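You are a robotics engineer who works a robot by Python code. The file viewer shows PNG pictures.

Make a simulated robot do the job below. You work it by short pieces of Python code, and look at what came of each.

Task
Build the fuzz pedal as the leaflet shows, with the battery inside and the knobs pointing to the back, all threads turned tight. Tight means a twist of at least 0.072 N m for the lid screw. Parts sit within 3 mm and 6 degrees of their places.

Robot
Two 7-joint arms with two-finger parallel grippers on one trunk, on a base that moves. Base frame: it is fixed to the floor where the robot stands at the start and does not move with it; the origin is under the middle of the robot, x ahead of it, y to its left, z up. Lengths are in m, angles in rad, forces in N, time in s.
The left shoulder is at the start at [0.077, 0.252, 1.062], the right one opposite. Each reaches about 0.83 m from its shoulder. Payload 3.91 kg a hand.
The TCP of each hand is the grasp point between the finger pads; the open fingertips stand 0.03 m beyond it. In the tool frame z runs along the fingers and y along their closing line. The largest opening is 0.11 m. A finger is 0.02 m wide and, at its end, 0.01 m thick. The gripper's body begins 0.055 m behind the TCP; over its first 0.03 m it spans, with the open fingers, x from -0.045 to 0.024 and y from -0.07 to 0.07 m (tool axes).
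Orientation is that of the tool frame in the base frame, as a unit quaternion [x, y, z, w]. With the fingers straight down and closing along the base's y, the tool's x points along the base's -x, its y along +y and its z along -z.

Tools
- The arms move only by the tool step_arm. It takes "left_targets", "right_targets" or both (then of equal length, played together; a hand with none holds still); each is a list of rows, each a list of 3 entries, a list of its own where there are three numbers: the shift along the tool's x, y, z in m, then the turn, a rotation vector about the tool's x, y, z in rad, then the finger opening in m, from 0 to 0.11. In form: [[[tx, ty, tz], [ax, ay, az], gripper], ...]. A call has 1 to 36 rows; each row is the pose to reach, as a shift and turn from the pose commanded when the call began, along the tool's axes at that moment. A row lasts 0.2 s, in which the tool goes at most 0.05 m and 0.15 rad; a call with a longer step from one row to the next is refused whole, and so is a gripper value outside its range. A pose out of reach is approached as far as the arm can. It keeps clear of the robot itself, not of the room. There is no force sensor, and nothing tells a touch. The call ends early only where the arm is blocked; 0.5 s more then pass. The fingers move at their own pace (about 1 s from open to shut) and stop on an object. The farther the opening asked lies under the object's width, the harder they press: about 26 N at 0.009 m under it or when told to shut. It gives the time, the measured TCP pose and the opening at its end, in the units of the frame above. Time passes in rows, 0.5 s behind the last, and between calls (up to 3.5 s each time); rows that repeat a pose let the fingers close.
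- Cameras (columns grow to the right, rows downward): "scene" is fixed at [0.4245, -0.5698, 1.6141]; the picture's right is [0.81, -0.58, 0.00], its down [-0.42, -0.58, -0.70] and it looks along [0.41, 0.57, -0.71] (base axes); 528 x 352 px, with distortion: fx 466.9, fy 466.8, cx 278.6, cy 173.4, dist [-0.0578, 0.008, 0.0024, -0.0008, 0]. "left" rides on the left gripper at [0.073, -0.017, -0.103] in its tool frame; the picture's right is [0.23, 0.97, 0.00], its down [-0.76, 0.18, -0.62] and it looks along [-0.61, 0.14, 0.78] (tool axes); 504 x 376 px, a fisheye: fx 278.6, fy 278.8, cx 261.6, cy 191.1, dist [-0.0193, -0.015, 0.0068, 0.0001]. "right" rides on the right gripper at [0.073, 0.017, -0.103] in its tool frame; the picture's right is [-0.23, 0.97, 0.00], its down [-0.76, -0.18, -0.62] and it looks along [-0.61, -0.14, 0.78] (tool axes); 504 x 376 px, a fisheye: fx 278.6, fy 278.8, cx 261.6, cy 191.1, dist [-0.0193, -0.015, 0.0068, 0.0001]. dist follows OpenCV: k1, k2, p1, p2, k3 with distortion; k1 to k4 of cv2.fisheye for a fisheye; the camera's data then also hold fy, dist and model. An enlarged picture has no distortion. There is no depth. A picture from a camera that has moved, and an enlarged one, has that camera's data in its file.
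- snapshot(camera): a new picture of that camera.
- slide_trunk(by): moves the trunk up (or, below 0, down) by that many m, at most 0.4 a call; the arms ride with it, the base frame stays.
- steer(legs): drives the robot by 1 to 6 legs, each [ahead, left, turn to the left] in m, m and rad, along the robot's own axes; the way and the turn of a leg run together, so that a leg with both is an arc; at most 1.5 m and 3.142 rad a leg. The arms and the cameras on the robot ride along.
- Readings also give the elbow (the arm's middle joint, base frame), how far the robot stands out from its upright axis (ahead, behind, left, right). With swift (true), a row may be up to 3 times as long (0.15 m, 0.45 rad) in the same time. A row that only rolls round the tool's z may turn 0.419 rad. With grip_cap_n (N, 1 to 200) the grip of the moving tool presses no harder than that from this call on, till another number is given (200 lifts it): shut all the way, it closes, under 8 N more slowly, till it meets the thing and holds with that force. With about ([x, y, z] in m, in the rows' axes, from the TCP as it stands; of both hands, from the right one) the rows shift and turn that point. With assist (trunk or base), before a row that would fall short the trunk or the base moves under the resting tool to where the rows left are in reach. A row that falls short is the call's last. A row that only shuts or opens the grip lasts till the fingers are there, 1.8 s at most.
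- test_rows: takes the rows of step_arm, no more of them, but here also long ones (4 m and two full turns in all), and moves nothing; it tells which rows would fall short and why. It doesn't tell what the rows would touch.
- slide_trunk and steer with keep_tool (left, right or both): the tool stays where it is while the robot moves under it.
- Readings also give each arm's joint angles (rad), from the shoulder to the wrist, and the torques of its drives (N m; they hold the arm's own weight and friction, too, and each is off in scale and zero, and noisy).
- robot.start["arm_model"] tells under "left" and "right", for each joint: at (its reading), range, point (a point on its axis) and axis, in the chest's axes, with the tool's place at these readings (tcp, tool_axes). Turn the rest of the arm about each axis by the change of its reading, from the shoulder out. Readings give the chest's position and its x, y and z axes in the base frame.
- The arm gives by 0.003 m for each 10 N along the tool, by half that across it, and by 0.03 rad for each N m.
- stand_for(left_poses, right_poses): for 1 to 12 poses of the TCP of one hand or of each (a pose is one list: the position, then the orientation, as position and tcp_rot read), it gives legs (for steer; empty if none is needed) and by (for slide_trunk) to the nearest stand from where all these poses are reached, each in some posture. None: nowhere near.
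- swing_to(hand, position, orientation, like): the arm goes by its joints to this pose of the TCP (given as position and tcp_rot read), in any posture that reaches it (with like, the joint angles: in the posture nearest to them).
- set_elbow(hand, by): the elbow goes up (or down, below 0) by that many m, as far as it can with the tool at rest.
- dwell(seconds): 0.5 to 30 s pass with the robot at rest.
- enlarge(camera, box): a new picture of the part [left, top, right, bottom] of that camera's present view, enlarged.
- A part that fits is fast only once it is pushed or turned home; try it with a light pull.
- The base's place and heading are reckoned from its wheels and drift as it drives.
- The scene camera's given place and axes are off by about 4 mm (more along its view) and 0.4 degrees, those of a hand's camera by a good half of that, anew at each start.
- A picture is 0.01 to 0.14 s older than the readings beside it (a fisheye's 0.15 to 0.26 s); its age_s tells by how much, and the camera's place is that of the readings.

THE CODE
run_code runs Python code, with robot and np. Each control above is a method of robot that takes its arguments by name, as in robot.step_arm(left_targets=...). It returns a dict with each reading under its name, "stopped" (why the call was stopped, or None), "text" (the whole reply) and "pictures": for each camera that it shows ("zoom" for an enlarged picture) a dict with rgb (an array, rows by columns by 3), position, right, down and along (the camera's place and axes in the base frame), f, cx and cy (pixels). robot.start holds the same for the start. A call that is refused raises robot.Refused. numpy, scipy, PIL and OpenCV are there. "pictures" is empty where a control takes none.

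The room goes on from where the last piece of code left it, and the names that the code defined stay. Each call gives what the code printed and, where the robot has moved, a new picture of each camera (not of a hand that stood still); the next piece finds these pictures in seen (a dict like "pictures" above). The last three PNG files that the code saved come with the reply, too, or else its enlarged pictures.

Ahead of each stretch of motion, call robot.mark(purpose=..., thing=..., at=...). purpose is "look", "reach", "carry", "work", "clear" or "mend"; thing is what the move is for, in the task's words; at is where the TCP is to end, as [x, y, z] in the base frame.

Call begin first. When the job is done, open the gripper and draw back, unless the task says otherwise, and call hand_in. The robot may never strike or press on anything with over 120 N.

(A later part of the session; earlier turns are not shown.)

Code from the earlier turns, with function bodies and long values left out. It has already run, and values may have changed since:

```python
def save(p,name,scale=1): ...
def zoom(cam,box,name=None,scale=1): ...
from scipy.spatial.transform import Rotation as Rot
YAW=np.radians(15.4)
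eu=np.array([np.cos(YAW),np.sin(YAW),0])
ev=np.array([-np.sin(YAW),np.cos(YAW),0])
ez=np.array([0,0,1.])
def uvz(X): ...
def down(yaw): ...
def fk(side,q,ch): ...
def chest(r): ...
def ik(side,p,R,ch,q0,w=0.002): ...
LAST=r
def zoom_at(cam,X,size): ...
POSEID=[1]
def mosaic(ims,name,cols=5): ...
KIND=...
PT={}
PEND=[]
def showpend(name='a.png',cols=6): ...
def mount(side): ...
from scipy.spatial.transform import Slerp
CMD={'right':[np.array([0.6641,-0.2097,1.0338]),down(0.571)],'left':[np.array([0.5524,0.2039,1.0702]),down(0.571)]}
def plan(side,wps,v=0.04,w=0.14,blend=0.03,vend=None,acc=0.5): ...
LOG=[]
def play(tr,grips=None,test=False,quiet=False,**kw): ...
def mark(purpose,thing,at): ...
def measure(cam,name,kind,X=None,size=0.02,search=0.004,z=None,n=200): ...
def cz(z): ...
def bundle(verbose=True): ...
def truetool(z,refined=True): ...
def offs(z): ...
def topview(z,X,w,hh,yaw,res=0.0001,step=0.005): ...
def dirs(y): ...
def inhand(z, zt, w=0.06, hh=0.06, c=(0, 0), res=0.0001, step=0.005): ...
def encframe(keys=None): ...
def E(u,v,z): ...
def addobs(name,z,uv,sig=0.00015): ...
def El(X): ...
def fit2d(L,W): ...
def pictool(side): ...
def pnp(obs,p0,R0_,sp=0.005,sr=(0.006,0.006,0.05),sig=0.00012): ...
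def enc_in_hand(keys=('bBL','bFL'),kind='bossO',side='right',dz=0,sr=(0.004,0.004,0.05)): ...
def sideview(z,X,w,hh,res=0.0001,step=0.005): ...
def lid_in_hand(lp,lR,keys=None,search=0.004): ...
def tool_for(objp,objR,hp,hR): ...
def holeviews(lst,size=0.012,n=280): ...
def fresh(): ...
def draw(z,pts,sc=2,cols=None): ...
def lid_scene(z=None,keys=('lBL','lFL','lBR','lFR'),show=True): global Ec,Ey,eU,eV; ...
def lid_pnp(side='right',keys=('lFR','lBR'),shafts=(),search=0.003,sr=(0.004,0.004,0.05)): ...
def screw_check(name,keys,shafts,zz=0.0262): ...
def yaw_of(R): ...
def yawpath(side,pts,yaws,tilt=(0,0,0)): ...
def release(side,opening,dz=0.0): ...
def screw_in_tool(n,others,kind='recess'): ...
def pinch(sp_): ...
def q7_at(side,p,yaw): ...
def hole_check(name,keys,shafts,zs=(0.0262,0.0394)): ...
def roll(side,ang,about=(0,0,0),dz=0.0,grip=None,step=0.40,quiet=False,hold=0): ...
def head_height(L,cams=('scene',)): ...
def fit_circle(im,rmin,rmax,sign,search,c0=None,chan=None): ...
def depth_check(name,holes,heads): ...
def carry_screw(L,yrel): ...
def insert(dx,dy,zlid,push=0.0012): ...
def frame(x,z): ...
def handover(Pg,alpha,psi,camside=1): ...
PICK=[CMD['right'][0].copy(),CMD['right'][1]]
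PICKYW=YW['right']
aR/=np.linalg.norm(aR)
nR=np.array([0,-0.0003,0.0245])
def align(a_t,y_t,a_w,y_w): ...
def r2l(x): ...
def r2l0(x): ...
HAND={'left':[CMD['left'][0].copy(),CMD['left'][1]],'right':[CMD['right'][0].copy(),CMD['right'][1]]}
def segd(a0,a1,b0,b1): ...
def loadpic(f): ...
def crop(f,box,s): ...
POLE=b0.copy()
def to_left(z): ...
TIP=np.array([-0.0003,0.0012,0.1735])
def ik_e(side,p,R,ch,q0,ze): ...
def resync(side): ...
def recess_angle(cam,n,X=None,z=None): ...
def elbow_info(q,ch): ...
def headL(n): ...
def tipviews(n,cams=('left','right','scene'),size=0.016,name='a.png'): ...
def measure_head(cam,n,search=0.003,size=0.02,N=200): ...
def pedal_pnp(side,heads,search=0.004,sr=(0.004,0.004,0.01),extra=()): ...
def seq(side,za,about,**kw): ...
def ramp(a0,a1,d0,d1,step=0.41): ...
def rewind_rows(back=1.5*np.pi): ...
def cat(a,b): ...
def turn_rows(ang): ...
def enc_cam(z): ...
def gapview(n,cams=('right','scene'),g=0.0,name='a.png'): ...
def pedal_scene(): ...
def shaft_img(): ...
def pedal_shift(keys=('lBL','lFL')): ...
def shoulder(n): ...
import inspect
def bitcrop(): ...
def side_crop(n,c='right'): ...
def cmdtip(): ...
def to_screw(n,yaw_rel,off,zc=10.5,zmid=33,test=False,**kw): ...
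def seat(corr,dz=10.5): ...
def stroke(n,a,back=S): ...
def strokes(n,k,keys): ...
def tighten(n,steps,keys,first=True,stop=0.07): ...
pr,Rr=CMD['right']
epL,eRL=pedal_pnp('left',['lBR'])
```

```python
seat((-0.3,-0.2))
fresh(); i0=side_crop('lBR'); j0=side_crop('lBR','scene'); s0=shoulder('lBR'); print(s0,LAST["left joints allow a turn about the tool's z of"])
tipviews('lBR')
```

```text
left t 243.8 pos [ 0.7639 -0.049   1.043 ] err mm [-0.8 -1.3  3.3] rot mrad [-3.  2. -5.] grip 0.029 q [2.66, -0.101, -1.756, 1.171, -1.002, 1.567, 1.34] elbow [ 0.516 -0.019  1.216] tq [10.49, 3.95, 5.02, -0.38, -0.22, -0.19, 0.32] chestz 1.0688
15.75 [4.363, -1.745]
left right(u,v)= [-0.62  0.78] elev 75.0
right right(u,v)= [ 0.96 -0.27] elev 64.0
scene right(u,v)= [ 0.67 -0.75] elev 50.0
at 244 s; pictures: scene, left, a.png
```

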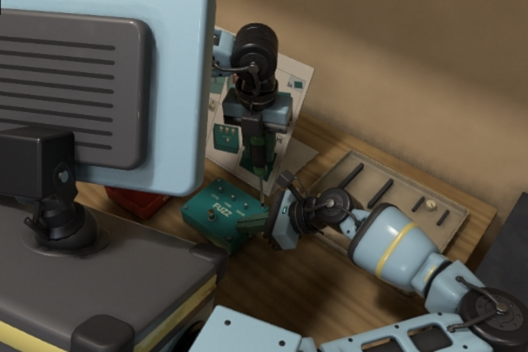

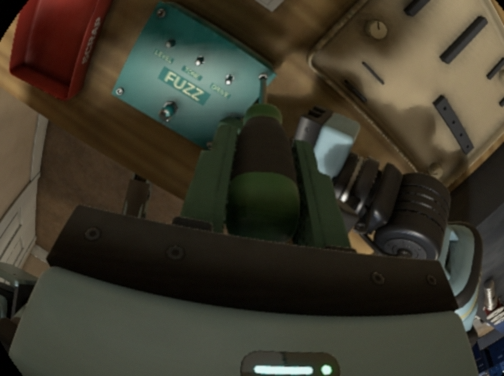

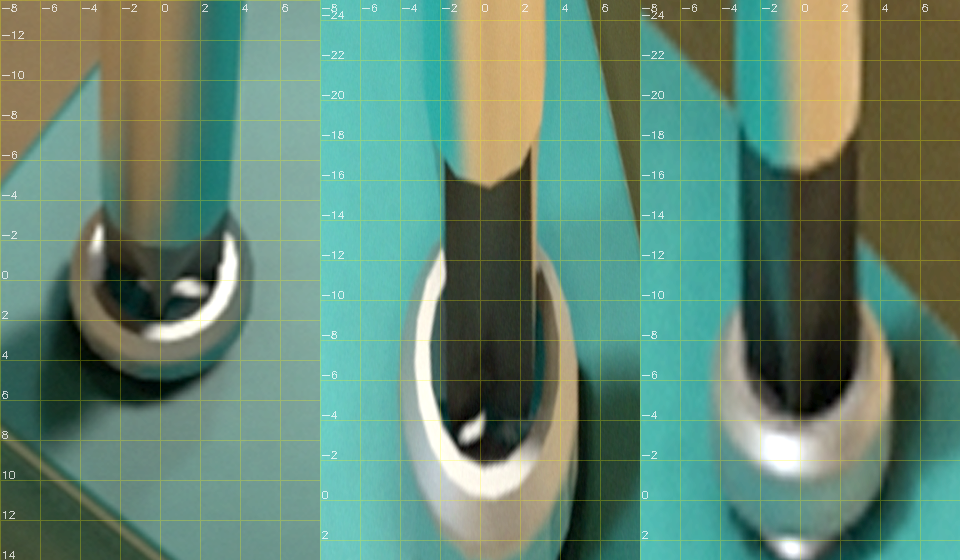

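```python
base0=pedal_shift(('lFL','lBL'))
stroke('lBR',4.05)
print((pedal_shift(('lFL','lBL'))-base0).round(2), LAST["left joints allow a turn about the tool's z of"])
save(np.hstack([j0,side_crop('lBR','scene'),i0,side_crop('lBR')]),'b.png')
```

```text
left t 250.0 pos [ 0.762  -0.0508  1.0429] err mm [-2.1 -2.5  3.7] rot mrad [ 3. -5.  2.] grip 0.0288 q [2.702, -0.11, -1.836, 1.192, -0.932, 1.503, 1.99] elbow [ 0.511 -0.023  1.232] tq [11.78, 3.79, 5.69, -1.76, -0.05, 0.0, 0.26] chestz 1.0734
lBR TURN 9.6 HZ 9.38 shoulder 14.35
[[-0.12 -0.2  -0.01]
 [-0.08 -0.19  0.07]] [5.061, -1.222]
at 250 s; pictures: scene, left, b.png
```

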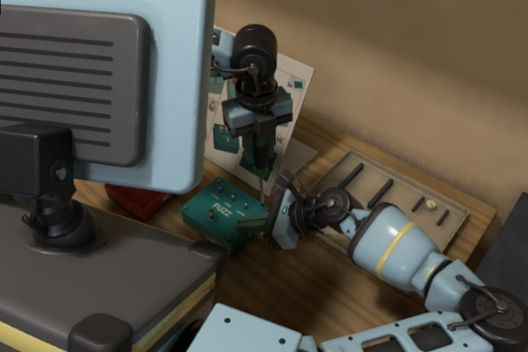

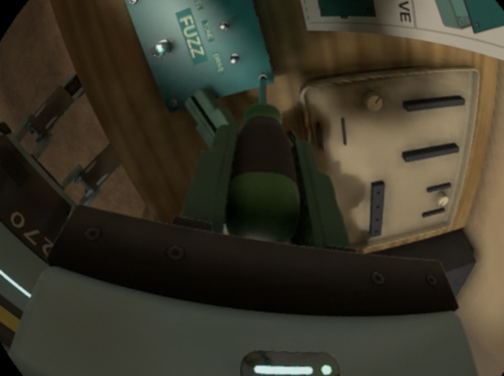

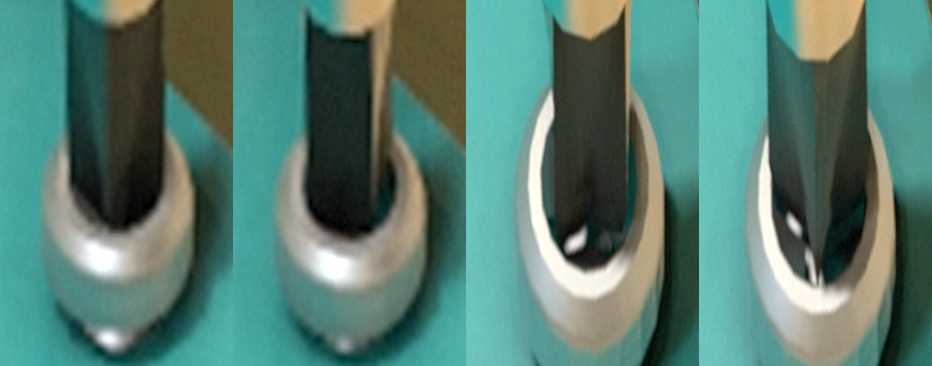

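```python
strokes('lBR',3,('lFL','lBL'))
tipviews('lBR',('right','scene'))
```

```text
left t 256.6 pos [ 0.7631 -0.049   1.0414] err mm [-1.  -0.7  2.8] rot mrad [ 0. -4. -1.] grip 0.0288 q [2.716, -0.11, -1.84, 1.187, -0.92, 1.506, 1.983] elbow [ 0.512 -0.025  1.231] tq [10.39, 4.23, 4.58, -0.75, 0.01, -0.14, 0.32] chestz 1.0679
lBR TURN 14.31 HZ 8.78 shoulder 13.45
 drop 0.9 pedal 0.1
left t 263.2 pos [ 0.7642 -0.0487  1.0404] err mm [ 0.1 -0.4  2.4] rot mrad [-1.  0. -6.] grip 0.0288 q [2.716, -0.115, -1.847, 1.182, -0.915, 1.506, 1.974] elbow [ 0.508 -0.025  1.232] tq [11.19, 5.68, 5.56, -1.31, -0.17, -0.15, 0.28] chestz 1.0701
lBR TURN 19.02 HZ 8.18 shoulder 12.75
 drop 0.7 pedal 0.12
left t 270.0 pos [ 0.7639 -0.0498  1.0408] err mm [-0.2 -1.5  3.4] rot mrad [-1. -3. -4.] grip 0.0288 q [2.709, -0.11, -1.845, 1.194, -0.922, 1.497, 1.983] elbow [ 0.512 -0.025  1.23 ] tq [11.24, 5.08, 5.66, -1.29, -0.11, 0.23, 0.29] chestz 1.0715
lBR TURN 23.74 HZ 7.58 shoulder 12.299999999999999
 drop 0.45 pedal 0.26
right right(u,v)= [ 0.96 -0.27] elev 64.0
scene right(u,v)= [ 0.67 -0.75] elev 50.0
at 270 s; pictures: scene, b.png, a.png
```

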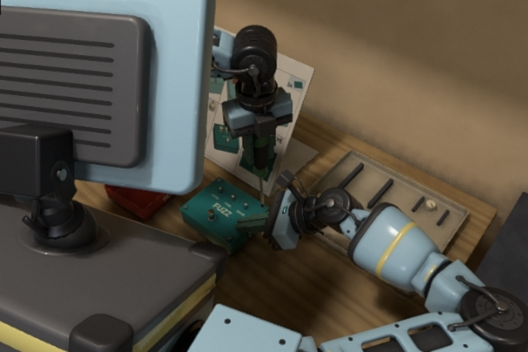

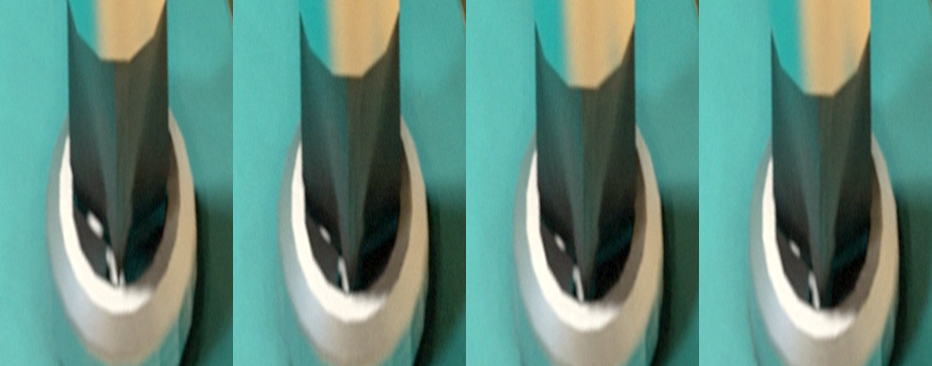

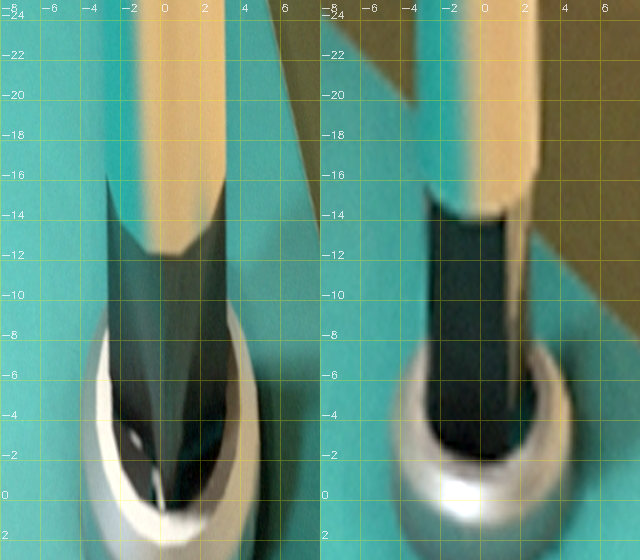

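```python
tighten('lBR',[2.95,0.7],('lFL','lBL'),stop=0.03)
```

```text
left t 272.4 pos [ 0.7656 -0.049   1.0399] err mm [-0.8  0.2  2.5] rot mrad [4. 4. 6.] grip 0.0288 q [2.487, -0.098, -1.518, 1.171, -1.257, 1.721, -0.908] elbow [ 0.536 -0.013  1.176] tq [12.4, 1.39, 6.87, 0.12, -0.07, -0.26, 0.16] chestz 1.0711
  turn 26.69 pedal 0.16 tq 0.16 shoulder 12.2
left t 273.3 pos [ 0.7644 -0.0504  1.0402] err mm [-1.5 -0.5  2.8] rot mrad [ 5. -5.  7.] grip 0.0288 q [2.449, -0.098, -1.461, 1.185, -1.318, 1.756, -1.583] elbow [ 0.541 -0.009  1.166] tq [11.6, 1.07, 7.95, 1.03, 0.1, -0.46, 0.11] chestz 1.0711
  turn 27.39 pedal 0.13 tq 0.11 shoulder 11.95
at 273 s; pictures: scene, left, a.png
```

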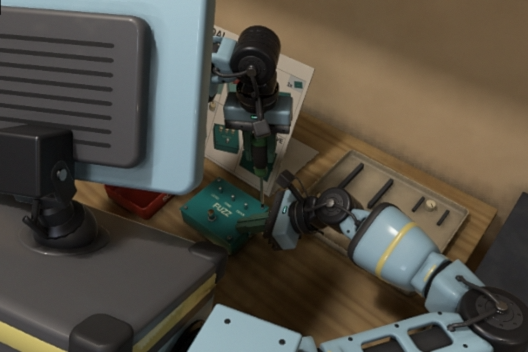

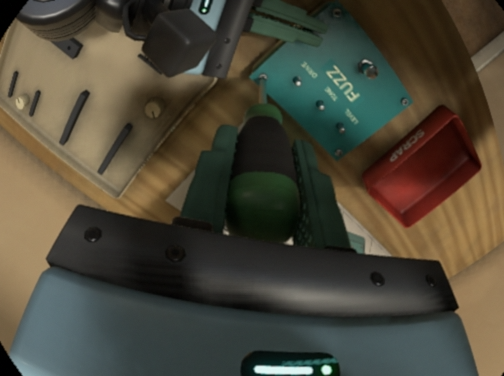

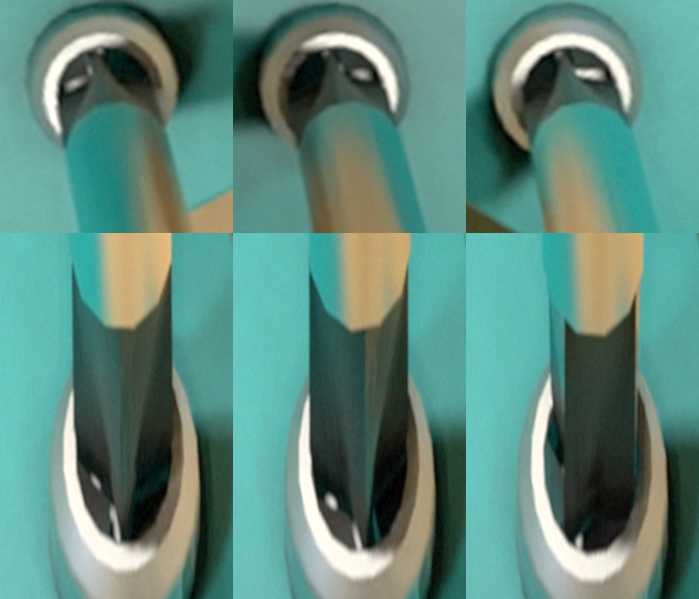

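```python
tighten('lBR',[0.36],('lFL','lBL'),first=False)
print(HAND, PICK, PICKYW, nR, aR)
for s in ['left','right']: print(s,uvz(HAND[s][0]),[ (HAND[s][1].apply(e)@np.c_[eu,ev,ez]).round(3) for e in np.eye(3)])
print('pick',uvz(PICK[0]),[ (PICK[1].apply(e)@np.c_[eu,ev,ez]).round(3) for e in np.eye(3)])
for l in LOG[-30:]: print(l[0],uvz(l[1]).round(3),np.round(l[5],2))
```

```text
left t 274.0 pos [ 0.7646 -0.0515  1.0402] err mm [-0.9 -1.5  2.8] rot mrad [10. -0. 10.] grip 0.0288 q [2.459, -0.105, -1.459, 1.171, -1.312, 1.765, -1.946] elbow [ 0.542 -0.014  1.164] tq [12.5, 1.55, 7.45, 0.85, 0.16, -0.24, -0.08] chestz 1.0682
  turn 27.75 pedal 0.13 tq -0.08 shoulder 12.35
{'left': [array([ 0.687 , -0.0524,  1.0704]), Rotation.from_matrix(array([[-0.8643, -0.3592,  0.3521],
                            [-0.503 ,  0.6123, -0.61  ],
                            [ 0.0035, -0.7043, -0.7099]]))], 'right': [array([ 0.7164, -0.0987,  1.0485]), Rotation.from_matrix(array([[-0.3789,  0.8639, -0.3318],
                            [ 0.6537,  0.5036,  0.5649],
                            [ 0.6551, -0.0028, -0.7555]]))]} [array([ 0.8683, -0.1756,  0.8607]), Rotation.from_matrix(array([[-0.2683,  0.9633,  0.003 ],
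                            [ 0.9633,  0.2683,  0.    ],
                            [-0.0008,  0.0029, -1.    ]]))] -1.2991857672710874 [ 0.     -0.0003  0.0245] [-0.9975  0.004   0.071 ]
left [ 0.6484 -0.2329  1.0704] [array([-0.967, -0.255,  0.004]), array([-0.184,  0.686, -0.704]), array([ 0.177, -0.682, -0.71 ])]
right [ 0.6645 -0.2854  1.0485] [array([-0.192,  0.731,  0.655]), array([ 0.967,  0.256, -0.003]), array([-0.17 ,  0.633, -0.756])]
pick [ 0.7905 -0.3999  0.8607] [array([-0.003,  1.   , -0.001]), array([1.   , 0.003, 0.003]), array([ 0.003, -0.001, -1.   ])]
right [ 0.851 -0.527  0.867] [ 1.98  1.09 -1.39  1.66 -1.64  1.62 -2.26]
right [ 0.623 -0.127  0.911] [ 2.1   0.08 -1.44  1.68 -1.59  1.71 -2.78]
right [ 0.625 -0.126  0.897] [ 2.08  0.08 -1.45  1.67 -1.61  1.7  -2.79]
right [ 0.625 -0.126  0.897] [ 2.04  0.08 -1.41  1.67 -1.65  1.73  2.76]
right [ 0.852 -0.555  0.882] [ 1.97  1.14 -1.35  1.65 -1.63  1.65 -2.33]
right [ 0.85  -0.556  0.865] [ 1.94  1.14 -1.36  1.65 -1.65  1.62 -2.33]
right [ 0.725 -0.251  0.912] [ 2.06  0.48 -1.37  1.79 -1.6   1.75 -2.79]
right [ 0.724 -0.251  0.897] [ 2.04  0.48 -1.39  1.79 -1.62  1.73 -2.79]
right [ 0.724 -0.251  0.897] [ 2.    0.47 -1.35  1.79 -1.65  1.76  2.75]
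right [ 0.791 -0.397  0.9  ] [ 2.    0.85 -1.33  1.83 -1.62  1.73 -0.29]
right [ 0.79  -0.4    0.861] [ 1.92  0.87 -1.36  1.84 -1.68  1.66 -0.32]
right [ 0.664 -0.285  1.049] [ 2.03  0.86 -1.    2.12 -1.2   1.33 -0.22]
left [ 0.635 -0.177  1.126] [ 2.29  0.55 -1.12  1.88 -1.13  1.24 -1.74]
left [ 0.648 -0.233  1.07 ] [ 2.23  0.43 -1.22  1.9  -1.28  1.13 -1.67]
right [ 0.664 -0.285  1.049] [ 2.03  0.86 -1.    2.12 -1.2   1.33 -0.22]
right [ 0.672 -0.265  0.899] [ 1.97  1.04 -0.88  2.1  -1.09  1.32 -0.33]
left [ 0.625 -0.252  1.06 ] [ 2.25  0.42 -1.23  1.9  -1.29  1.16 -1.61]
right [ 0.665 -0.272  0.917] [ 1.63  0.93 -0.99  1.97 -1.03  1.09 -0.88]
left [ 0.625 -0.252  1.06 ] [ 2.56  0.05 -1.44  1.6  -1.15  1.7  -1.57]
right [ 0.665 -0.273  0.915] [ 2.03  1.   -1.62  2.06 -0.77  0.72 -1.11]
left [ 0.626 -0.251  1.062] [ 2.81  0.05 -1.71  1.6  -0.9   1.47  1.9 ]
right [ 0.665 -0.273  0.886] [ 1.97  1.   -1.64  2.05 -0.78  0.7  -1.17]
left [ 0.624 -0.248  1.049] [ 2.69  0.07 -1.61  1.64 -1.02  1.54  1.98]
left [ 0.625 -0.249  1.041] [ 2.68  0.07 -1.62  1.64 -1.03  1.52  1.98]
left [ 0.624 -0.124  1.05 ] [ 2.67  0.41 -1.65  1.81 -1.07  1.59  1.81]
left [ 0.624 -0.126  1.04 ] [ 2.67  0.4  -1.65  1.82 -1.08  1.58  1.82]
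left [ 0.725 -0.125  1.05 ] [ 2.65  0.2  -1.78  1.36 -1.07  1.59  1.15]
left [ 0.725 -0.124  1.04 ] [ 2.64  0.21 -1.78  1.38 -1.08  1.58  1.15]
left [ 0.725 -0.249  1.05 ] [ 2.67 -0.11 -1.75  1.16 -1.    1.58  1.34]
left [ 0.725 -0.249  1.04 ] [ 2.66 -0.1  -1.76  1.17 -1.    1.57  1.34]
at 274 s; pictures: scene, left, a.png
```

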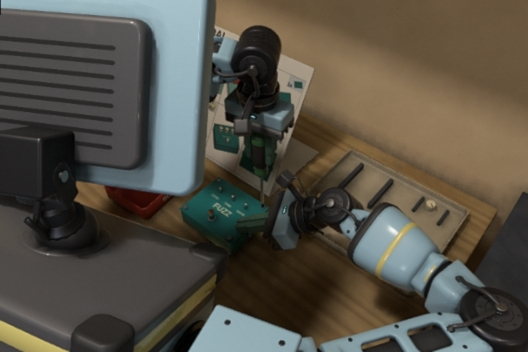

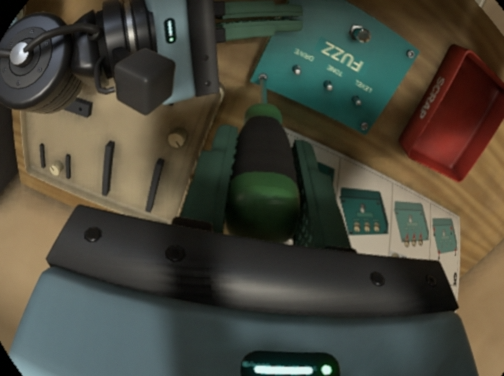

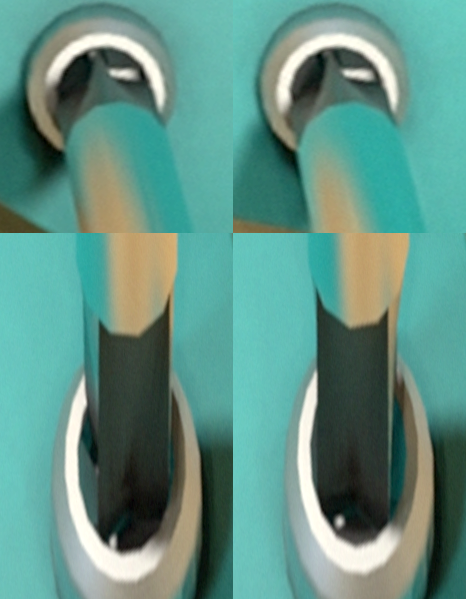

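```python
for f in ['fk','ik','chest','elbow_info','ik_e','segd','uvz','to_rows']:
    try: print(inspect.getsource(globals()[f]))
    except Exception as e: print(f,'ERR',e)
print(POLE, uvz(np.r_[POLE[:2],0]) if len(POLE)>=2 else None)
am=robot.start['arm_model']['right']; print(am)
print(LAST['text'])
print({k:uvz(v).round(4) for k,v in PT.items()})
```

```text
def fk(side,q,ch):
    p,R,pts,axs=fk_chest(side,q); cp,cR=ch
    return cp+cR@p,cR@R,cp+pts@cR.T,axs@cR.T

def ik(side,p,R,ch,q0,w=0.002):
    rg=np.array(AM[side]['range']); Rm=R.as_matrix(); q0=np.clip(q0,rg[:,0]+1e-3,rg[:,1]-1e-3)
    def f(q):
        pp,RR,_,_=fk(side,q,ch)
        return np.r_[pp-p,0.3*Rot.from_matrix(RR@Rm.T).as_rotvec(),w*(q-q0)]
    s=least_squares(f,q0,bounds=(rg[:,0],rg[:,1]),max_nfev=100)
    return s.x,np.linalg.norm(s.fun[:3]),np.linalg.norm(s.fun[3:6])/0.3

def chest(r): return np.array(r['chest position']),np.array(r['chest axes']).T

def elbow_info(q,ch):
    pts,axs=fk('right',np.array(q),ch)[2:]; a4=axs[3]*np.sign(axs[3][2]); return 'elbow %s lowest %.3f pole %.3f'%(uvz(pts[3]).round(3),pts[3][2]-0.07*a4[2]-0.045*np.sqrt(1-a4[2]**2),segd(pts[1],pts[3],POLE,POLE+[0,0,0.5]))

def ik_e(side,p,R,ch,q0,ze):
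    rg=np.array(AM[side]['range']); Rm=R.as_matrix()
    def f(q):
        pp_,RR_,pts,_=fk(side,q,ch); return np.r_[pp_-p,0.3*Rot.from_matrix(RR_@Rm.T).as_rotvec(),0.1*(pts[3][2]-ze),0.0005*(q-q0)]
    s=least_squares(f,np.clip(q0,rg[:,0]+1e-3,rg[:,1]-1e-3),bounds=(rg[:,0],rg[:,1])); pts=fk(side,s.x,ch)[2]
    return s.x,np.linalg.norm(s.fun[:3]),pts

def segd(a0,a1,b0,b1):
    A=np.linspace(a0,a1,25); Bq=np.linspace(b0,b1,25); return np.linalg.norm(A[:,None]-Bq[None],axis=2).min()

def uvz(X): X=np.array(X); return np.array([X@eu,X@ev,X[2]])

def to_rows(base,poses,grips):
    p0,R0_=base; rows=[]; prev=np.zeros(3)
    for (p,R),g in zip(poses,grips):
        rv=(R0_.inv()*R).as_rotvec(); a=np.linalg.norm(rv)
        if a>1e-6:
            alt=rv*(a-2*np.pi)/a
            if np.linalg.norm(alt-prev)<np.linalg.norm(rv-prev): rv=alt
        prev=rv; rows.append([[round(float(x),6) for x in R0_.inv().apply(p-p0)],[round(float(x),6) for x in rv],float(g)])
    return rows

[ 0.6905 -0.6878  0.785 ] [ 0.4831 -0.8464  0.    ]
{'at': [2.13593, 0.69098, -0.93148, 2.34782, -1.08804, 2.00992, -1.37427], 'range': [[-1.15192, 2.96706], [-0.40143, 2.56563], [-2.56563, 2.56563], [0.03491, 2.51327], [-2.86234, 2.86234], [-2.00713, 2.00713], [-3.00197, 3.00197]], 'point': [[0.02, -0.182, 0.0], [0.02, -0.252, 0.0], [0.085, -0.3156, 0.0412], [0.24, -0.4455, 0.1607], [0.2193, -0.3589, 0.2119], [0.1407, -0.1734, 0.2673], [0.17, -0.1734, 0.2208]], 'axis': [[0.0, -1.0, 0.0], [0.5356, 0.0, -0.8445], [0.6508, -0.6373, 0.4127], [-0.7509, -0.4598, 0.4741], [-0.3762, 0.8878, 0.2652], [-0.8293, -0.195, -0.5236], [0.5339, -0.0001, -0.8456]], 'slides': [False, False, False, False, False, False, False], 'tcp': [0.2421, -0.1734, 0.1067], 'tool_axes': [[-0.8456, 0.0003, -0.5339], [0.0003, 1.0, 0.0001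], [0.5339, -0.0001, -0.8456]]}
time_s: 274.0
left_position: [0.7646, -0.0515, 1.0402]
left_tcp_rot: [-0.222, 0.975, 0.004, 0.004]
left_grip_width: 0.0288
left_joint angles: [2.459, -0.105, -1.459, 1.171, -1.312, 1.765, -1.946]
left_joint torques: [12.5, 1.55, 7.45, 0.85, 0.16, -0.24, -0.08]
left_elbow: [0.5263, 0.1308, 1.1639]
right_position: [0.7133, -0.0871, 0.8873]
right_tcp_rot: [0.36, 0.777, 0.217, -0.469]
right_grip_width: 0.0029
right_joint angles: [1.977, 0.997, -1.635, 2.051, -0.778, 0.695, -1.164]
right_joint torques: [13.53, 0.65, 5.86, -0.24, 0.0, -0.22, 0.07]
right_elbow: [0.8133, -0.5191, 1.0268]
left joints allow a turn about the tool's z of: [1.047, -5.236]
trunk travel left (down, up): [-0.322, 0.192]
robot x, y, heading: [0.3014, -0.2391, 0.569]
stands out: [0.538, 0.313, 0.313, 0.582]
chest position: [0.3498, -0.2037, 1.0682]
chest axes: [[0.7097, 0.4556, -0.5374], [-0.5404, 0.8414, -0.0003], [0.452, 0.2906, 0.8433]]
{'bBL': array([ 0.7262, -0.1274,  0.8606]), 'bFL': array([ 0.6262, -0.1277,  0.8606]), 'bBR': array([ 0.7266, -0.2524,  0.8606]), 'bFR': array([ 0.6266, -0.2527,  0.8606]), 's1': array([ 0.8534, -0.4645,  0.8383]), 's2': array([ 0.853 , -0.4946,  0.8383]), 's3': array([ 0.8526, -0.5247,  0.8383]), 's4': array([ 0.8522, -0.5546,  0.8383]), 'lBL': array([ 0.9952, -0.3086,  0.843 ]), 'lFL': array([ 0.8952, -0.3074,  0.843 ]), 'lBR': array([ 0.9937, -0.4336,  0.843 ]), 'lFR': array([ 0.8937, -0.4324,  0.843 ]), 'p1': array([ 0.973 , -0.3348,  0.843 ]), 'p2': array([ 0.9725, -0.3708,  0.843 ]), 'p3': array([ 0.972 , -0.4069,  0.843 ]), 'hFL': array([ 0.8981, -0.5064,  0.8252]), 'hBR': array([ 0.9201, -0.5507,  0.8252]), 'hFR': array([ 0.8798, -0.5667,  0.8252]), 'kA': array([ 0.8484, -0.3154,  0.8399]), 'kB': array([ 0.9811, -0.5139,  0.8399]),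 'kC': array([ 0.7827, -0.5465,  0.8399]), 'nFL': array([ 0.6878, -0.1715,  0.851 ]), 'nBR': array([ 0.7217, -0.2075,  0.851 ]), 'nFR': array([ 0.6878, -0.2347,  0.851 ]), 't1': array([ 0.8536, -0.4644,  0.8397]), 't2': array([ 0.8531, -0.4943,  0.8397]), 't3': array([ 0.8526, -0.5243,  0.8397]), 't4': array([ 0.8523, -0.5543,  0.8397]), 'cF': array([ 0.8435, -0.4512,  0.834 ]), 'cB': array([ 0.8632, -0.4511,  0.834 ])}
at 274 s; pictures: none, as the robot has not moved
```

```python
def W(u,v,z): return u*eu+v*ev+z*ez
B0=np.array([0.3014,-0.2391,0]); H0=0.569
def chest_at(dh=0,da=0,dl=0,ch=None):
    cp,cR=chest(LAST) if ch is None else ch; Rz=Rot.from_euler('z',dh).as_matrix(); sh=Rot.from_euler('z',H0).apply([da,dl,0])
    return B0+sh+Rz@(cp-B0),Rz@cR
def scan(p,R,ch,q0,zs=(0.98,1.02,1.06,1.10,1.14,1.18,1.22)):
    out=[]
    for ze in zs:
        q,e,pts=ik_e('right',p,R,ch,np.array(q0),ze)
        if e<0.002 and abs(pts[3][2]-ze)<0.01: out.append('z%.2f: pole %.3f e(%.2f,%.2f) q2 %.2f'%(ze,min(segd(pts[1],pts[3],POLE,POLE+[0,0,0.5]),segd(pts[3],pts[5],POLE,POLE+[0,0,0.5])),*uvz(pts[3])[:2],q[1]))
    return out
print('base uv',uvz(B0),'shoulder',uvz(fk('right',np.array(LAST['right_joint angles']),chest(LAST))[2][1]))
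q0=[1.94,1.14,-1.36,1.65,-1.65,1.62,-1.5]
for nm,p in [('screw4',W(0.85,-0.556,0.865)),('kC',W(0.7827,-0.5465,0.86)),('PICK',PICK[0])]:
    print(nm); [print('   ',s) for s in scan(p,down(YAW),chest(LAST),q0)]
for dh in [0.2,0.35]:
    print('kC dh',dh); [print('   ',s) for s in scan(W(0.7827,-0.5465,0.86),down(YAW),chest_at(dh),q0)]
for l in LOG:
    if l[0]=='right' and uvz(l[1])[1]<-0.38: print(uvz(l[1]).round(3),np.round(l[5],2),elbow_info(l[5],chest(LAST)))
```

```text
base uv [ 0.2271 -0.3106  0.    ] shoulder [ 0.3742 -0.5248  1.0575]
screw4
    z0.98: pole 0.166 e(0.62,-0.74) q2 1.06
    z1.02: pole 0.159 e(0.62,-0.75) q2 1.13
    z1.06: pole 0.157 e(0.62,-0.76) q2 1.16
    z1.10: pole 0.160 e(0.62,-0.75) q2 1.13
    z1.14: pole 0.169 e(0.62,-0.74) q2 1.04
kC
    z0.98: pole 0.126 e(0.58,-0.77) q2 1.18
    z1.02: pole 0.120 e(0.58,-0.78) q2 1.25
    z1.06: pole 0.119 e(0.59,-0.78) q2 1.28
    z1.10: pole 0.122 e(0.59,-0.78) q2 1.24
    z1.14: pole 0.130 e(0.59,-0.77) q2 1.15
PICK
    z0.98: pole 0.237 e(0.66,-0.67) q2 0.83
    z1.02: pole 0.233 e(0.67,-0.68) q2 0.87
    z1.06: pole 0.232 e(0.67,-0.68) q2 0.89
    z1.10: pole 0.234 e(0.67,-0.68) q2 0.86
    z1.14: pole 0.241 e(0.67,-0.67) q2 0.81
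    z1.18: pole 0.252 e(0.66,-0.65) q2 0.72
    z1.22: pole 0.270 e(0.65,-0.62) q2 0.59
kC dh 0.2
    z1.06: pole 0.119 e(0.58,-0.78) q2 1.64
    z1.10: pole 0.122 e(0.58,-0.78) q2 1.72
    z1.14: pole 0.130 e(0.59,-0.77) q2 1.84
    z1.18: pole 0.144 e(0.59,-0.75) q2 1.97
    z1.22: pole 0.167 e(0.59,-0.72) q2 2.12
kC dh 0.35
    z0.98: pole 0.123 e(0.57,-0.76) q2 1.98
    z1.02: pole 0.117 e(0.57,-0.77) q2 1.93
    z1.06: pole 0.116 e(0.57,-0.77) q2 1.91
    z1.10: pole 0.119 e(0.57,-0.77) q2 1.93
    z1.14: pole 0.129 e(0.57,-0.76) q2 1.98
    z1.18: pole 0.144 e(0.58,-0.74) q2 2.05
    z1.22: pole 0.168 e(0.59,-0.71) q2 2.15
[ 0.84  -0.394  0.935] [ 2.17  0.78 -1.44  1.6  -1.53  1.72 -0.53] elbow [ 0.683 -0.653  1.07 ] lowest 0.994 pole 0.255
[ 0.841 -0.395  0.86 ] [ 2.07  0.8  -1.52  1.62 -1.62  1.58 -0.53] elbow [ 0.681 -0.657  1.041] lowest 0.969 pole 0.252
[ 0.909 -0.529  0.925] [ 2.15  0.95 -1.46  1.34 -1.58  1.7  -0.58] elbow [ 0.658 -0.701  1.064] lowest 0.990 pole 0.216
[ 0.907 -0.529  0.857] [ 2.03  0.96 -1.48  1.37 -1.63  1.57 -0.57] elbow [ 0.655 -0.704  1.038] lowest 0.965 pole 0.213
[ 0.853 -0.465  0.89 ] [ 2.08  0.95 -1.46  1.63 -1.6   1.64 -0.57] elbow [ 0.658 -0.702  1.048] lowest 0.975 pole 0.215
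[ 0.852 -0.464  0.864] [ 2.04  0.95 -1.47  1.63 -1.62  1.6  -0.57] elbow [ 0.658 -0.701  1.039] lowest 0.966 pole 0.216
[ 0.852 -0.465  0.864] [ 2.04  0.95 -1.47  1.63 -1.62  1.6  -0.57] elbow [ 0.657 -0.702  1.039] lowest 0.966 pole 0.215
[ 0.852 -0.494  0.882] [ 2.01  1.   -1.39  1.64 -1.63  1.66 -2.2 ] elbow [ 0.646 -0.718  1.037] lowest 0.963 pole 0.200
[ 0.851 -0.495  0.867] [ 1.98  1.01 -1.39  1.65 -1.65  1.64 -2.2 ] elbow [ 0.644 -0.72   1.032] lowest 0.958 pole 0.197
[ 0.852 -0.525  0.882] [ 2.    1.08 -1.38  1.65 -1.62  1.65 -2.26] elbow [ 0.631 -0.737  1.038] lowest 0.964 pole 0.179
[ 0.851 -0.527  0.867] [ 1.98  1.09 -1.39  1.66 -1.64  1.62 -2.26] elbow [ 0.629 -0.739  1.034] lowest 0.960 pole 0.176
[ 0.852 -0.555  0.882] [ 1.97  1.14 -1.35  1.65 -1.63  1.65 -2.33] elbow [ 0.618 -0.752  1.036] lowest 0.962 pole 0.161
[ 0.85  -0.556  0.865] [ 1.94  1.14 -1.36  1.65 -1.65  1.62 -2.33] elbow [ 0.617 -0.753  1.031] lowest 0.957 pole 0.159
[ 0.791 -0.397  0.9  ] [ 2.    0.85 -1.33  1.83 -1.62  1.73 -0.29] elbow [ 0.672 -0.675  1.031] lowest 0.954 pole 0.238
[ 0.79  -0.4    0.861] [ 1.92  0.87 -1.36  1.84 -1.68  1.66 -0.32] elbow [ 0.667 -0.681  1.013] lowest 0.937 pole 0.233
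at 274 s; pictures: none, as the robot has not moved
```

```python
from scipy.spatial import cKDTree
def boxpts(x,y,z,st=0.004):
    g=[np.linspace(a,b,max(2,int(np.ceil(abs(b-a)/st))+1)) for a,b in (x,y,z)]; P=np.stack(np.meshgrid(*g,indexing='ij'),-1); m=np.zeros(P.shape[:3],bool); m[[0,-1]]=m[:,[0,-1]]=m[:,:,[0,-1]]=True; return P[m]
def cylpts(r,z0,z1,c=(0,0),st=0.004):
    th=np.linspace(0,2*np.pi,max(8,int(2*np.pi*r/st)),endpoint=False); zs=np.linspace(z0,z1,max(2,int(abs(z1-z0)/st)+1)); return np.array([[c[0]+r*np.cos(t),c[1]+r*np.sin(t),z] for t in th for z in zs])
def hand_pts(side,w,parts=False):
    f=[]
    for s in (1,-1): f+=[boxpts((-.01,.01),(s*w/2,s*(w/2+.0095)),(.004,.031),0.002),boxpts((-.011,.011),(s*w/2,s*(w/2+.0145)),(-.055,.004),0.003)]
    cy=0.017 if side=='right' else -0.017
    b=[boxpts((-.045,.024),(-.07,.07),(-.085,-.055)),boxpts((-.05,.04),(-.075,.075),(-.13,-.085),0.008),boxpts((.05,.105),(cy-.025,cy+.025),(-.145,-.09),0.006),cylpts(0.05,-.25,-.13,st=0.008)]
    return (np.vstack(f),np.vstack(b)) if parts else np.vstack(f+b)
pl,Rl=HAND['left']; pr,Rr=HAND['right']
RELp=Rr.inv().apply(pl-pr); RELR=Rr.inv()*Rl
neckL=Rl.inv().apply(pr+Rr.apply(nR)-pl); print('neck in left tool',neckL,'axis',Rl.inv().apply(Rr.apply(aR)))
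SD=np.vstack([cylpts(0.015,-0.03,0.05),cylpts(0.013,0.05,0.085),cylpts(0.003,0.085,0.1735,st=0.002)])
def Wp(P,pose): return pose[0]+pose[1].apply(P)
def mind(A,B): return cKDTree(A).query(B)[0].min()
RHn=Rot.from_rotvec(CMD['right'][1].apply([0,1,0])*np.radians(-4))*CMD['right'][1]
if RHn.apply([0,0,1])[2]>CMD['right'][1].apply([0,0,1])[2]: RHn=Rot.from_rotvec(CMD['right'][1].apply([0,1,0])*np.radians(4))*CMD['right'][1]
neck=W(0.712,-0.238,1.005)
HR=[neck-RHn.apply(nR),RHn]; HL=[HR[0]+RHn.apply(RELp),RHn*RELR]; HRpre=[HR[0]-RHn.apply([0,0,0.045]),RHn]
print('tilt',np.degrees(np.arccos(-RHn.apply([0,0,1])[2])),'HR',uvz(HR[0]),'HL',uvz(HL[0]),'tip',uvz(HL[0]+HL[1].apply(TIP)))
pL0,RL0=CMD['left']; pR0,RR0=CMD['right']
firstL=[(pL0+[0,0,0.004],RL0*Rot.from_rotvec([0,0,-0.02])),(pL0+[0,0,0.011],RL0*Rot.from_rotvec([0,0,-0.03])),(pL0+[0,0,0.02],RL0*Rot.from_rotvec([0,0,-0.03]))]
def plan_from(side,start,wps,**kw):
    sv=CMD[side]; CMD[side]=list(start); ps=plan(side,wps,**kw); CMD[side]=sv; return ps
psL=firstL+plan_from('left',firstL[-1],[(W(0.718,-0.225,1.075),RL0),(HL[0]+W(0,0.012,0.006),Slerp([0,1],Rot.concatenate([RL0,HL[1]]))(0.6)),tuple(HL)],v=0.014,w=0.09,blend=0.01)
psR=[(pR0,RR0)]*2+plan('right',[(pR0+W(0.003,-0.005,0.02),RR0),(W(0.715,-0.305,0.97),RHn),tuple(HRpre)],v=0.03,blend=0.02)
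N=max(len(psL),len(psR)); psL+=[psL[-1]]*(N-len(psL)); psR+=[psR[-1]]*(N-len(psR))
gR=[0.003]*3+[0.045]*(N-3); q=np.array(LAST['right_joint angles']); ch=chest(LAST)
for i in range(N):
    A=Wp(hand_pts('right',min(0.045,0.003+0.02*max(0,i-2))),psR[i]); q=ik('right',*psR[i],ch,q)[0]
    print(i,'to driver %.3f to left hand %.3f'%(mind(A,Wp(SD,psL[i])),mind(A,Wp(hand_pts('left',0.029),psL[i]))),'tip',El(psL[i][0]+psL[i][1].apply(TIP)).round(0),elbow_info(q,ch))
play({'left':psL,'right':psR},{'right':gR},test=True)
```

```text
neck in left tool [-0.0019  0.0009  0.056 ] axis [-0.005 -0.004  1.   ]
tilt 58.01745330831124 HR [ 0.7211 -0.2567  1.018 ] HL [ 0.6998 -0.2158  1.055 ] tip [ 0.7331 -0.2881  0.9008]
0 to driver 0.017 to left hand 0.006 tip [ 51. -62.   7.] elbow [ 0.646 -0.716  1.023] lowest 0.945 pole 0.201
1 to driver 0.017 to left hand 0.006 tip [ 51. -62.  14.] elbow [ 0.646 -0.716  1.023] lowest 0.945 pole 0.201
2 to driver 0.018 to left hand 0.007 tip [ 51. -62.  23.] elbow [ 0.645 -0.718  1.026] lowest 0.948 pole 0.199
3 to driver 0.026 to left hand 0.013 tip [ 50. -58.  25.] elbow [ 0.643 -0.722  1.035] lowest 0.959 pole 0.195
4 to driver 0.018 to left hand 0.028 tip [ 48. -50.  31.] elbow [ 0.642 -0.724  1.046] lowest 0.972 pole 0.193
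5 to driver 0.024 to left hand 0.035 tip [ 45. -40.  38.] elbow [ 0.642 -0.725  1.056] lowest 0.985 pole 0.192
6 to driver 0.030 to left hand 0.031 tip [ 43. -42.  38.] elbow [ 0.644 -0.722  1.066] lowest 0.994 pole 0.196
7 to driver 0.028 to left hand 0.038 tip [ 43. -48.  36.] elbow [ 0.649 -0.714  1.076] lowest 1.001 pole 0.203
8 to driver 0.034 to left hand 0.035 tip [ 43. -55.  34.] elbow [ 0.653 -0.708  1.084] lowest 1.008 pole 0.209
9 to driver 0.038 to left hand 0.032 tip [ 45. -64.  34.] elbow [ 0.655 -0.704  1.089] lowest 1.012 pole 0.213
10 to driver 0.036 to left hand 0.028 tip [ 50. -78.  36.] elbow [ 0.656 -0.702  1.091] lowest 1.013 pole 0.214
11 to driver 0.031 to left hand 0.024 tip [ 54. -90.  38.] elbow [ 0.656 -0.702  1.091] lowest 1.013 pole 0.214
12 to driver 0.028 to left hand 0.021 tip [ 57. -96.  40.] elbow [ 0.656 -0.702  1.091] lowest 1.013 pole 0.214
13 to driver 0.027 to left hand 0.020 tip [ 58. -99.  40.] elbow [ 0.656 -0.702  1.091] lowest 1.013 pole 0.214
14 rows; every row is in reach
at 274 s; pictures: scene
```

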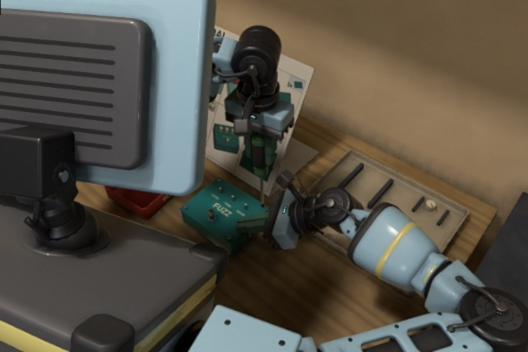

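```python
mark('carry','screwdriver',HL[0])
play({'left':psL+[psL[-1]]*2,'right':psR+[psR[-1]]*2},{'right':gR})
print(elbow_info(LAST['right_joint angles'],chest(LAST)))
fresh()
# screwdriver as seen in the right tool frame: plane z = neck depth
z=zoom('right',[120,0,400,280]); z['cam']='right'; z['pose']=POSEID[0]
save(inhand(z,0.045+nR[2],0.09,0.18,c=(-0.02,0),res=0.0002,step=0.01),'a.png')
```

```text
left t 277.3 pos [ 0.7316 -0.0222  1.0536] err mm [-0.4  0.  -1.4] rot mrad [1. 4. 1.] grip 0.029 q [2.297, 0.29, -1.307, 1.667, -1.361, 1.381, -1.58] elbow [0.508 0.115 1.129] tq [14.19, -1.59, 12.01, 0.61, 0.09, -0.49, 0.27] chestz 1.0778
right t 277.3 pos [ 0.7891 -0.0843  1.0406] err mm [ 0.9  0.7 -1.2] rot mrad [ 3. -4. -1.] grip 0.045 q [2.229, 0.946, -1.48, 1.794, -0.67, 1.075, -0.997] elbow [ 0.657 -0.703  1.093] tq [16.59, -1.33, 7.63, -1.82, 0.71, -0.69, 0.04] chestz 1.0778
elbow [ 0.657 -0.702  1.092] lowest 1.015 pole 0.214
at 277 s; pictures: scene, right, left, a.png
```

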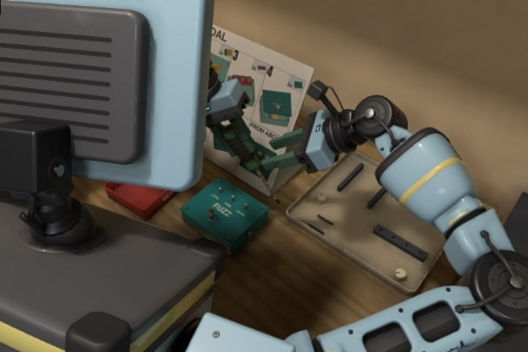

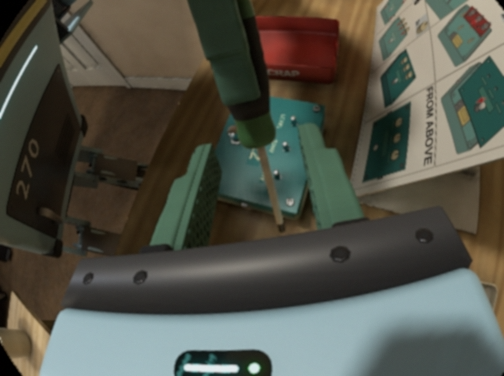

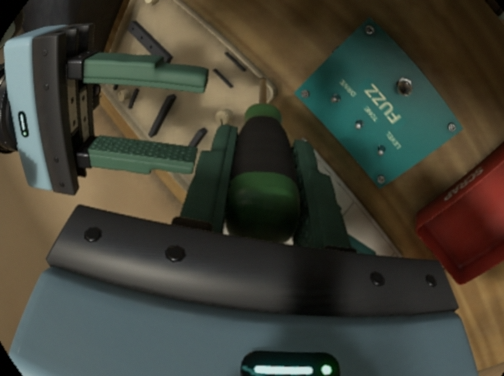

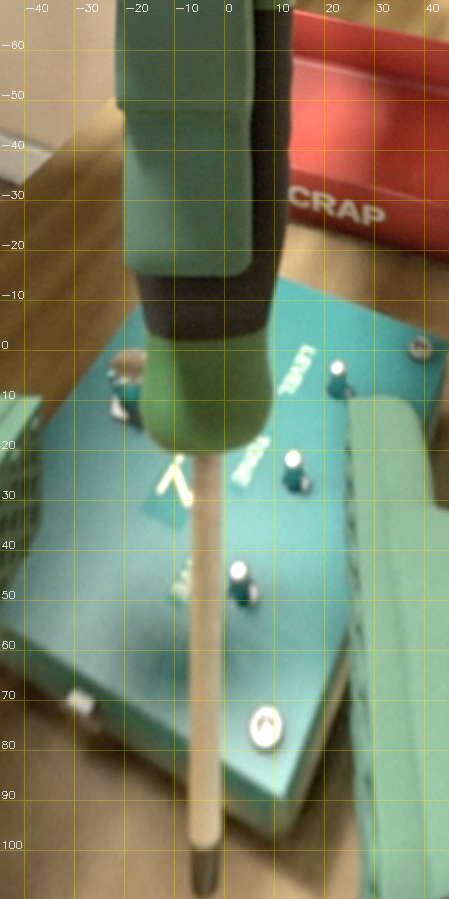

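```python
z=zoom('left',[120,30,330,200]); z['cam']='left'; z['pose']=POSEID[0]
# expected right fingertip corners in the left tool frame
pl,Rl=CMD['left']; pr,Rr=CMD['right']
for s in (1,-1):
    print([ (Rl.inv().apply(pr+Rr.apply([x,s*0.0272,0.031])-pl)*1000).round(1) for x in (0.01,-0.01)])
zt=Rl.inv().apply(pr+Rr.apply([0.01,0,0.031])-pl)[2]
save(inhand(z,zt,0.10,0.09,c=(0,-0.03),res=0.00015,step=0.005),'a.png')
```

```text
[array([-29.4, -36.8,  43.1]), array([-29.4, -38.3,  63.1])]
[array([ 25. , -36.8,  43.2]), array([ 25. , -38.3,  63.1])]
at 277 s; pictures: a.png
```

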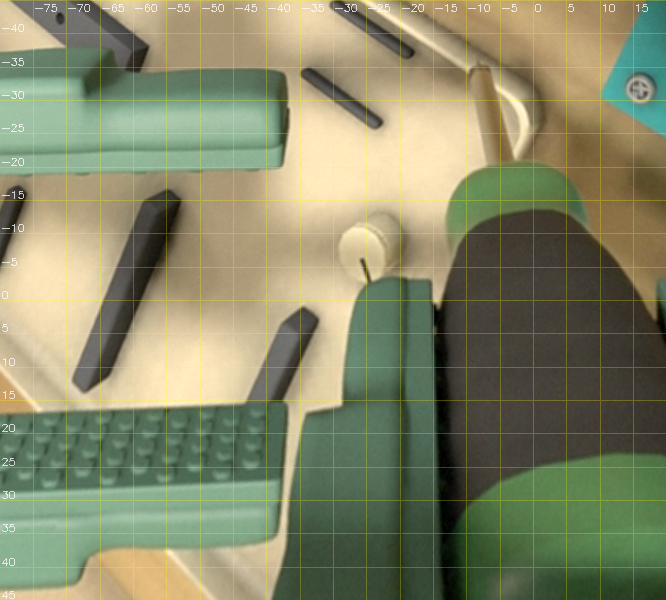

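```python
pr,Rr=CMD['right']; tgt=pr+Rr.apply([0,-0.003,0.046])
mark('reach','screwdriver',tgt)
ps=plan('right',[(pr+Rr.apply([0,-0.003,0.015]),Rr),(tgt,Rr)],v=0.02,blend=0.005)
n=len(ps); play({'right':ps+[ps[-1]]*2},{'right':[0.045]*(n-1)+[0.036,0.036,0.0]})
fresh()
z=zoom('right',[120,0,400,280]); z['cam']='right'; z['pose']=POSEID[0]
save(inhand(z,nR[2],0.09,0.14,c=(0,0),res=0.0002,step=0.01),'a.png')
```

```text
right t 279.2 pos [ 0.7607 -0.0564  1.0178] err mm [0.2 0.9 0.3] rot mrad [ 2. -2. -3.] grip 0.0267 q [2.194, 0.89, -1.503, 1.855, -0.735, 0.96, -0.946] elbow [ 0.668 -0.684  1.086] tq [17.2, -1.36, 7.04, -0.57, 0.75, -0.31, 0.11] chestz 1.0778
at 279 s; pictures: scene, right, a.png
```

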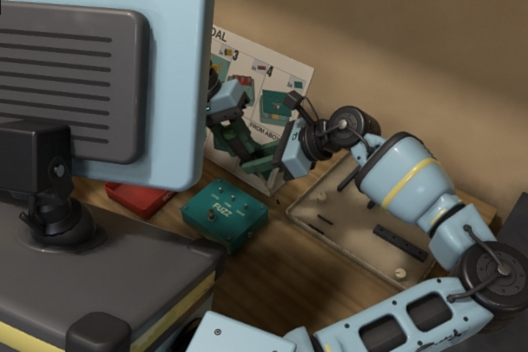

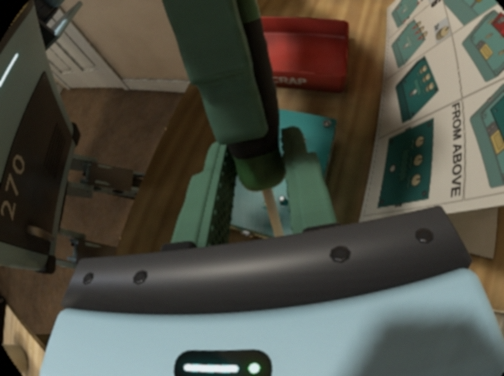

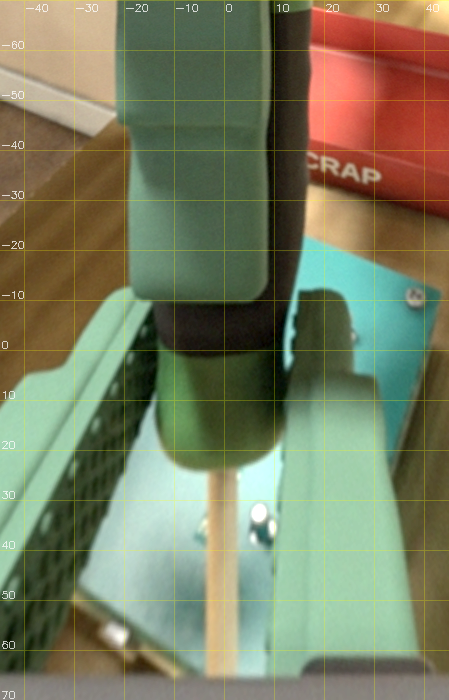

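```python
print(KIND)
ims=[]
for k in ['kA','kC','kB']:
    for c in ['scene','left']:
        z=zoom_at(c,PT[k],0.09)
        if z is not None: ims.append(topview(z,PT[k],0.09,0.09,YAW,res=0.00025,step=0.01))
mosaic(ims,'a.png',3)
for l in LOG[:0]: pass
print([(l[0],uvz(l[1]).round(3)) for l in LOG[-22:-18]])
```

```text
{'boss': (0.002, 0.0026, 1), 'screw': (0.0039, 0.0045, 0), 'lh': (0.00295, 0.0032, 1), 'ph': (0.0041, 0.0044, 1), 'bh': (0.0021, 0.0025, 0), 'knob': (0.0097, 0.0104, -1), 'bossO': (0.0064, 0.0068, 0), 'top': (0.0035, 0.0039, -1), 'shaft': (0.00175, 0.00185, 0), 'potb': (0.0082, 0.0086, -1), 'recess': (0.00265, 0.0029, 1)}
[('right', array([ 0.664, -0.285,  1.049])), ('left', array([ 0.635, -0.177,  1.126])), ('left', array([ 0.648, -0.233,  1.07 ])), ('right', array([ 0.664, -0.285,  1.049]))]
at 279 s; pictures: a.png
```

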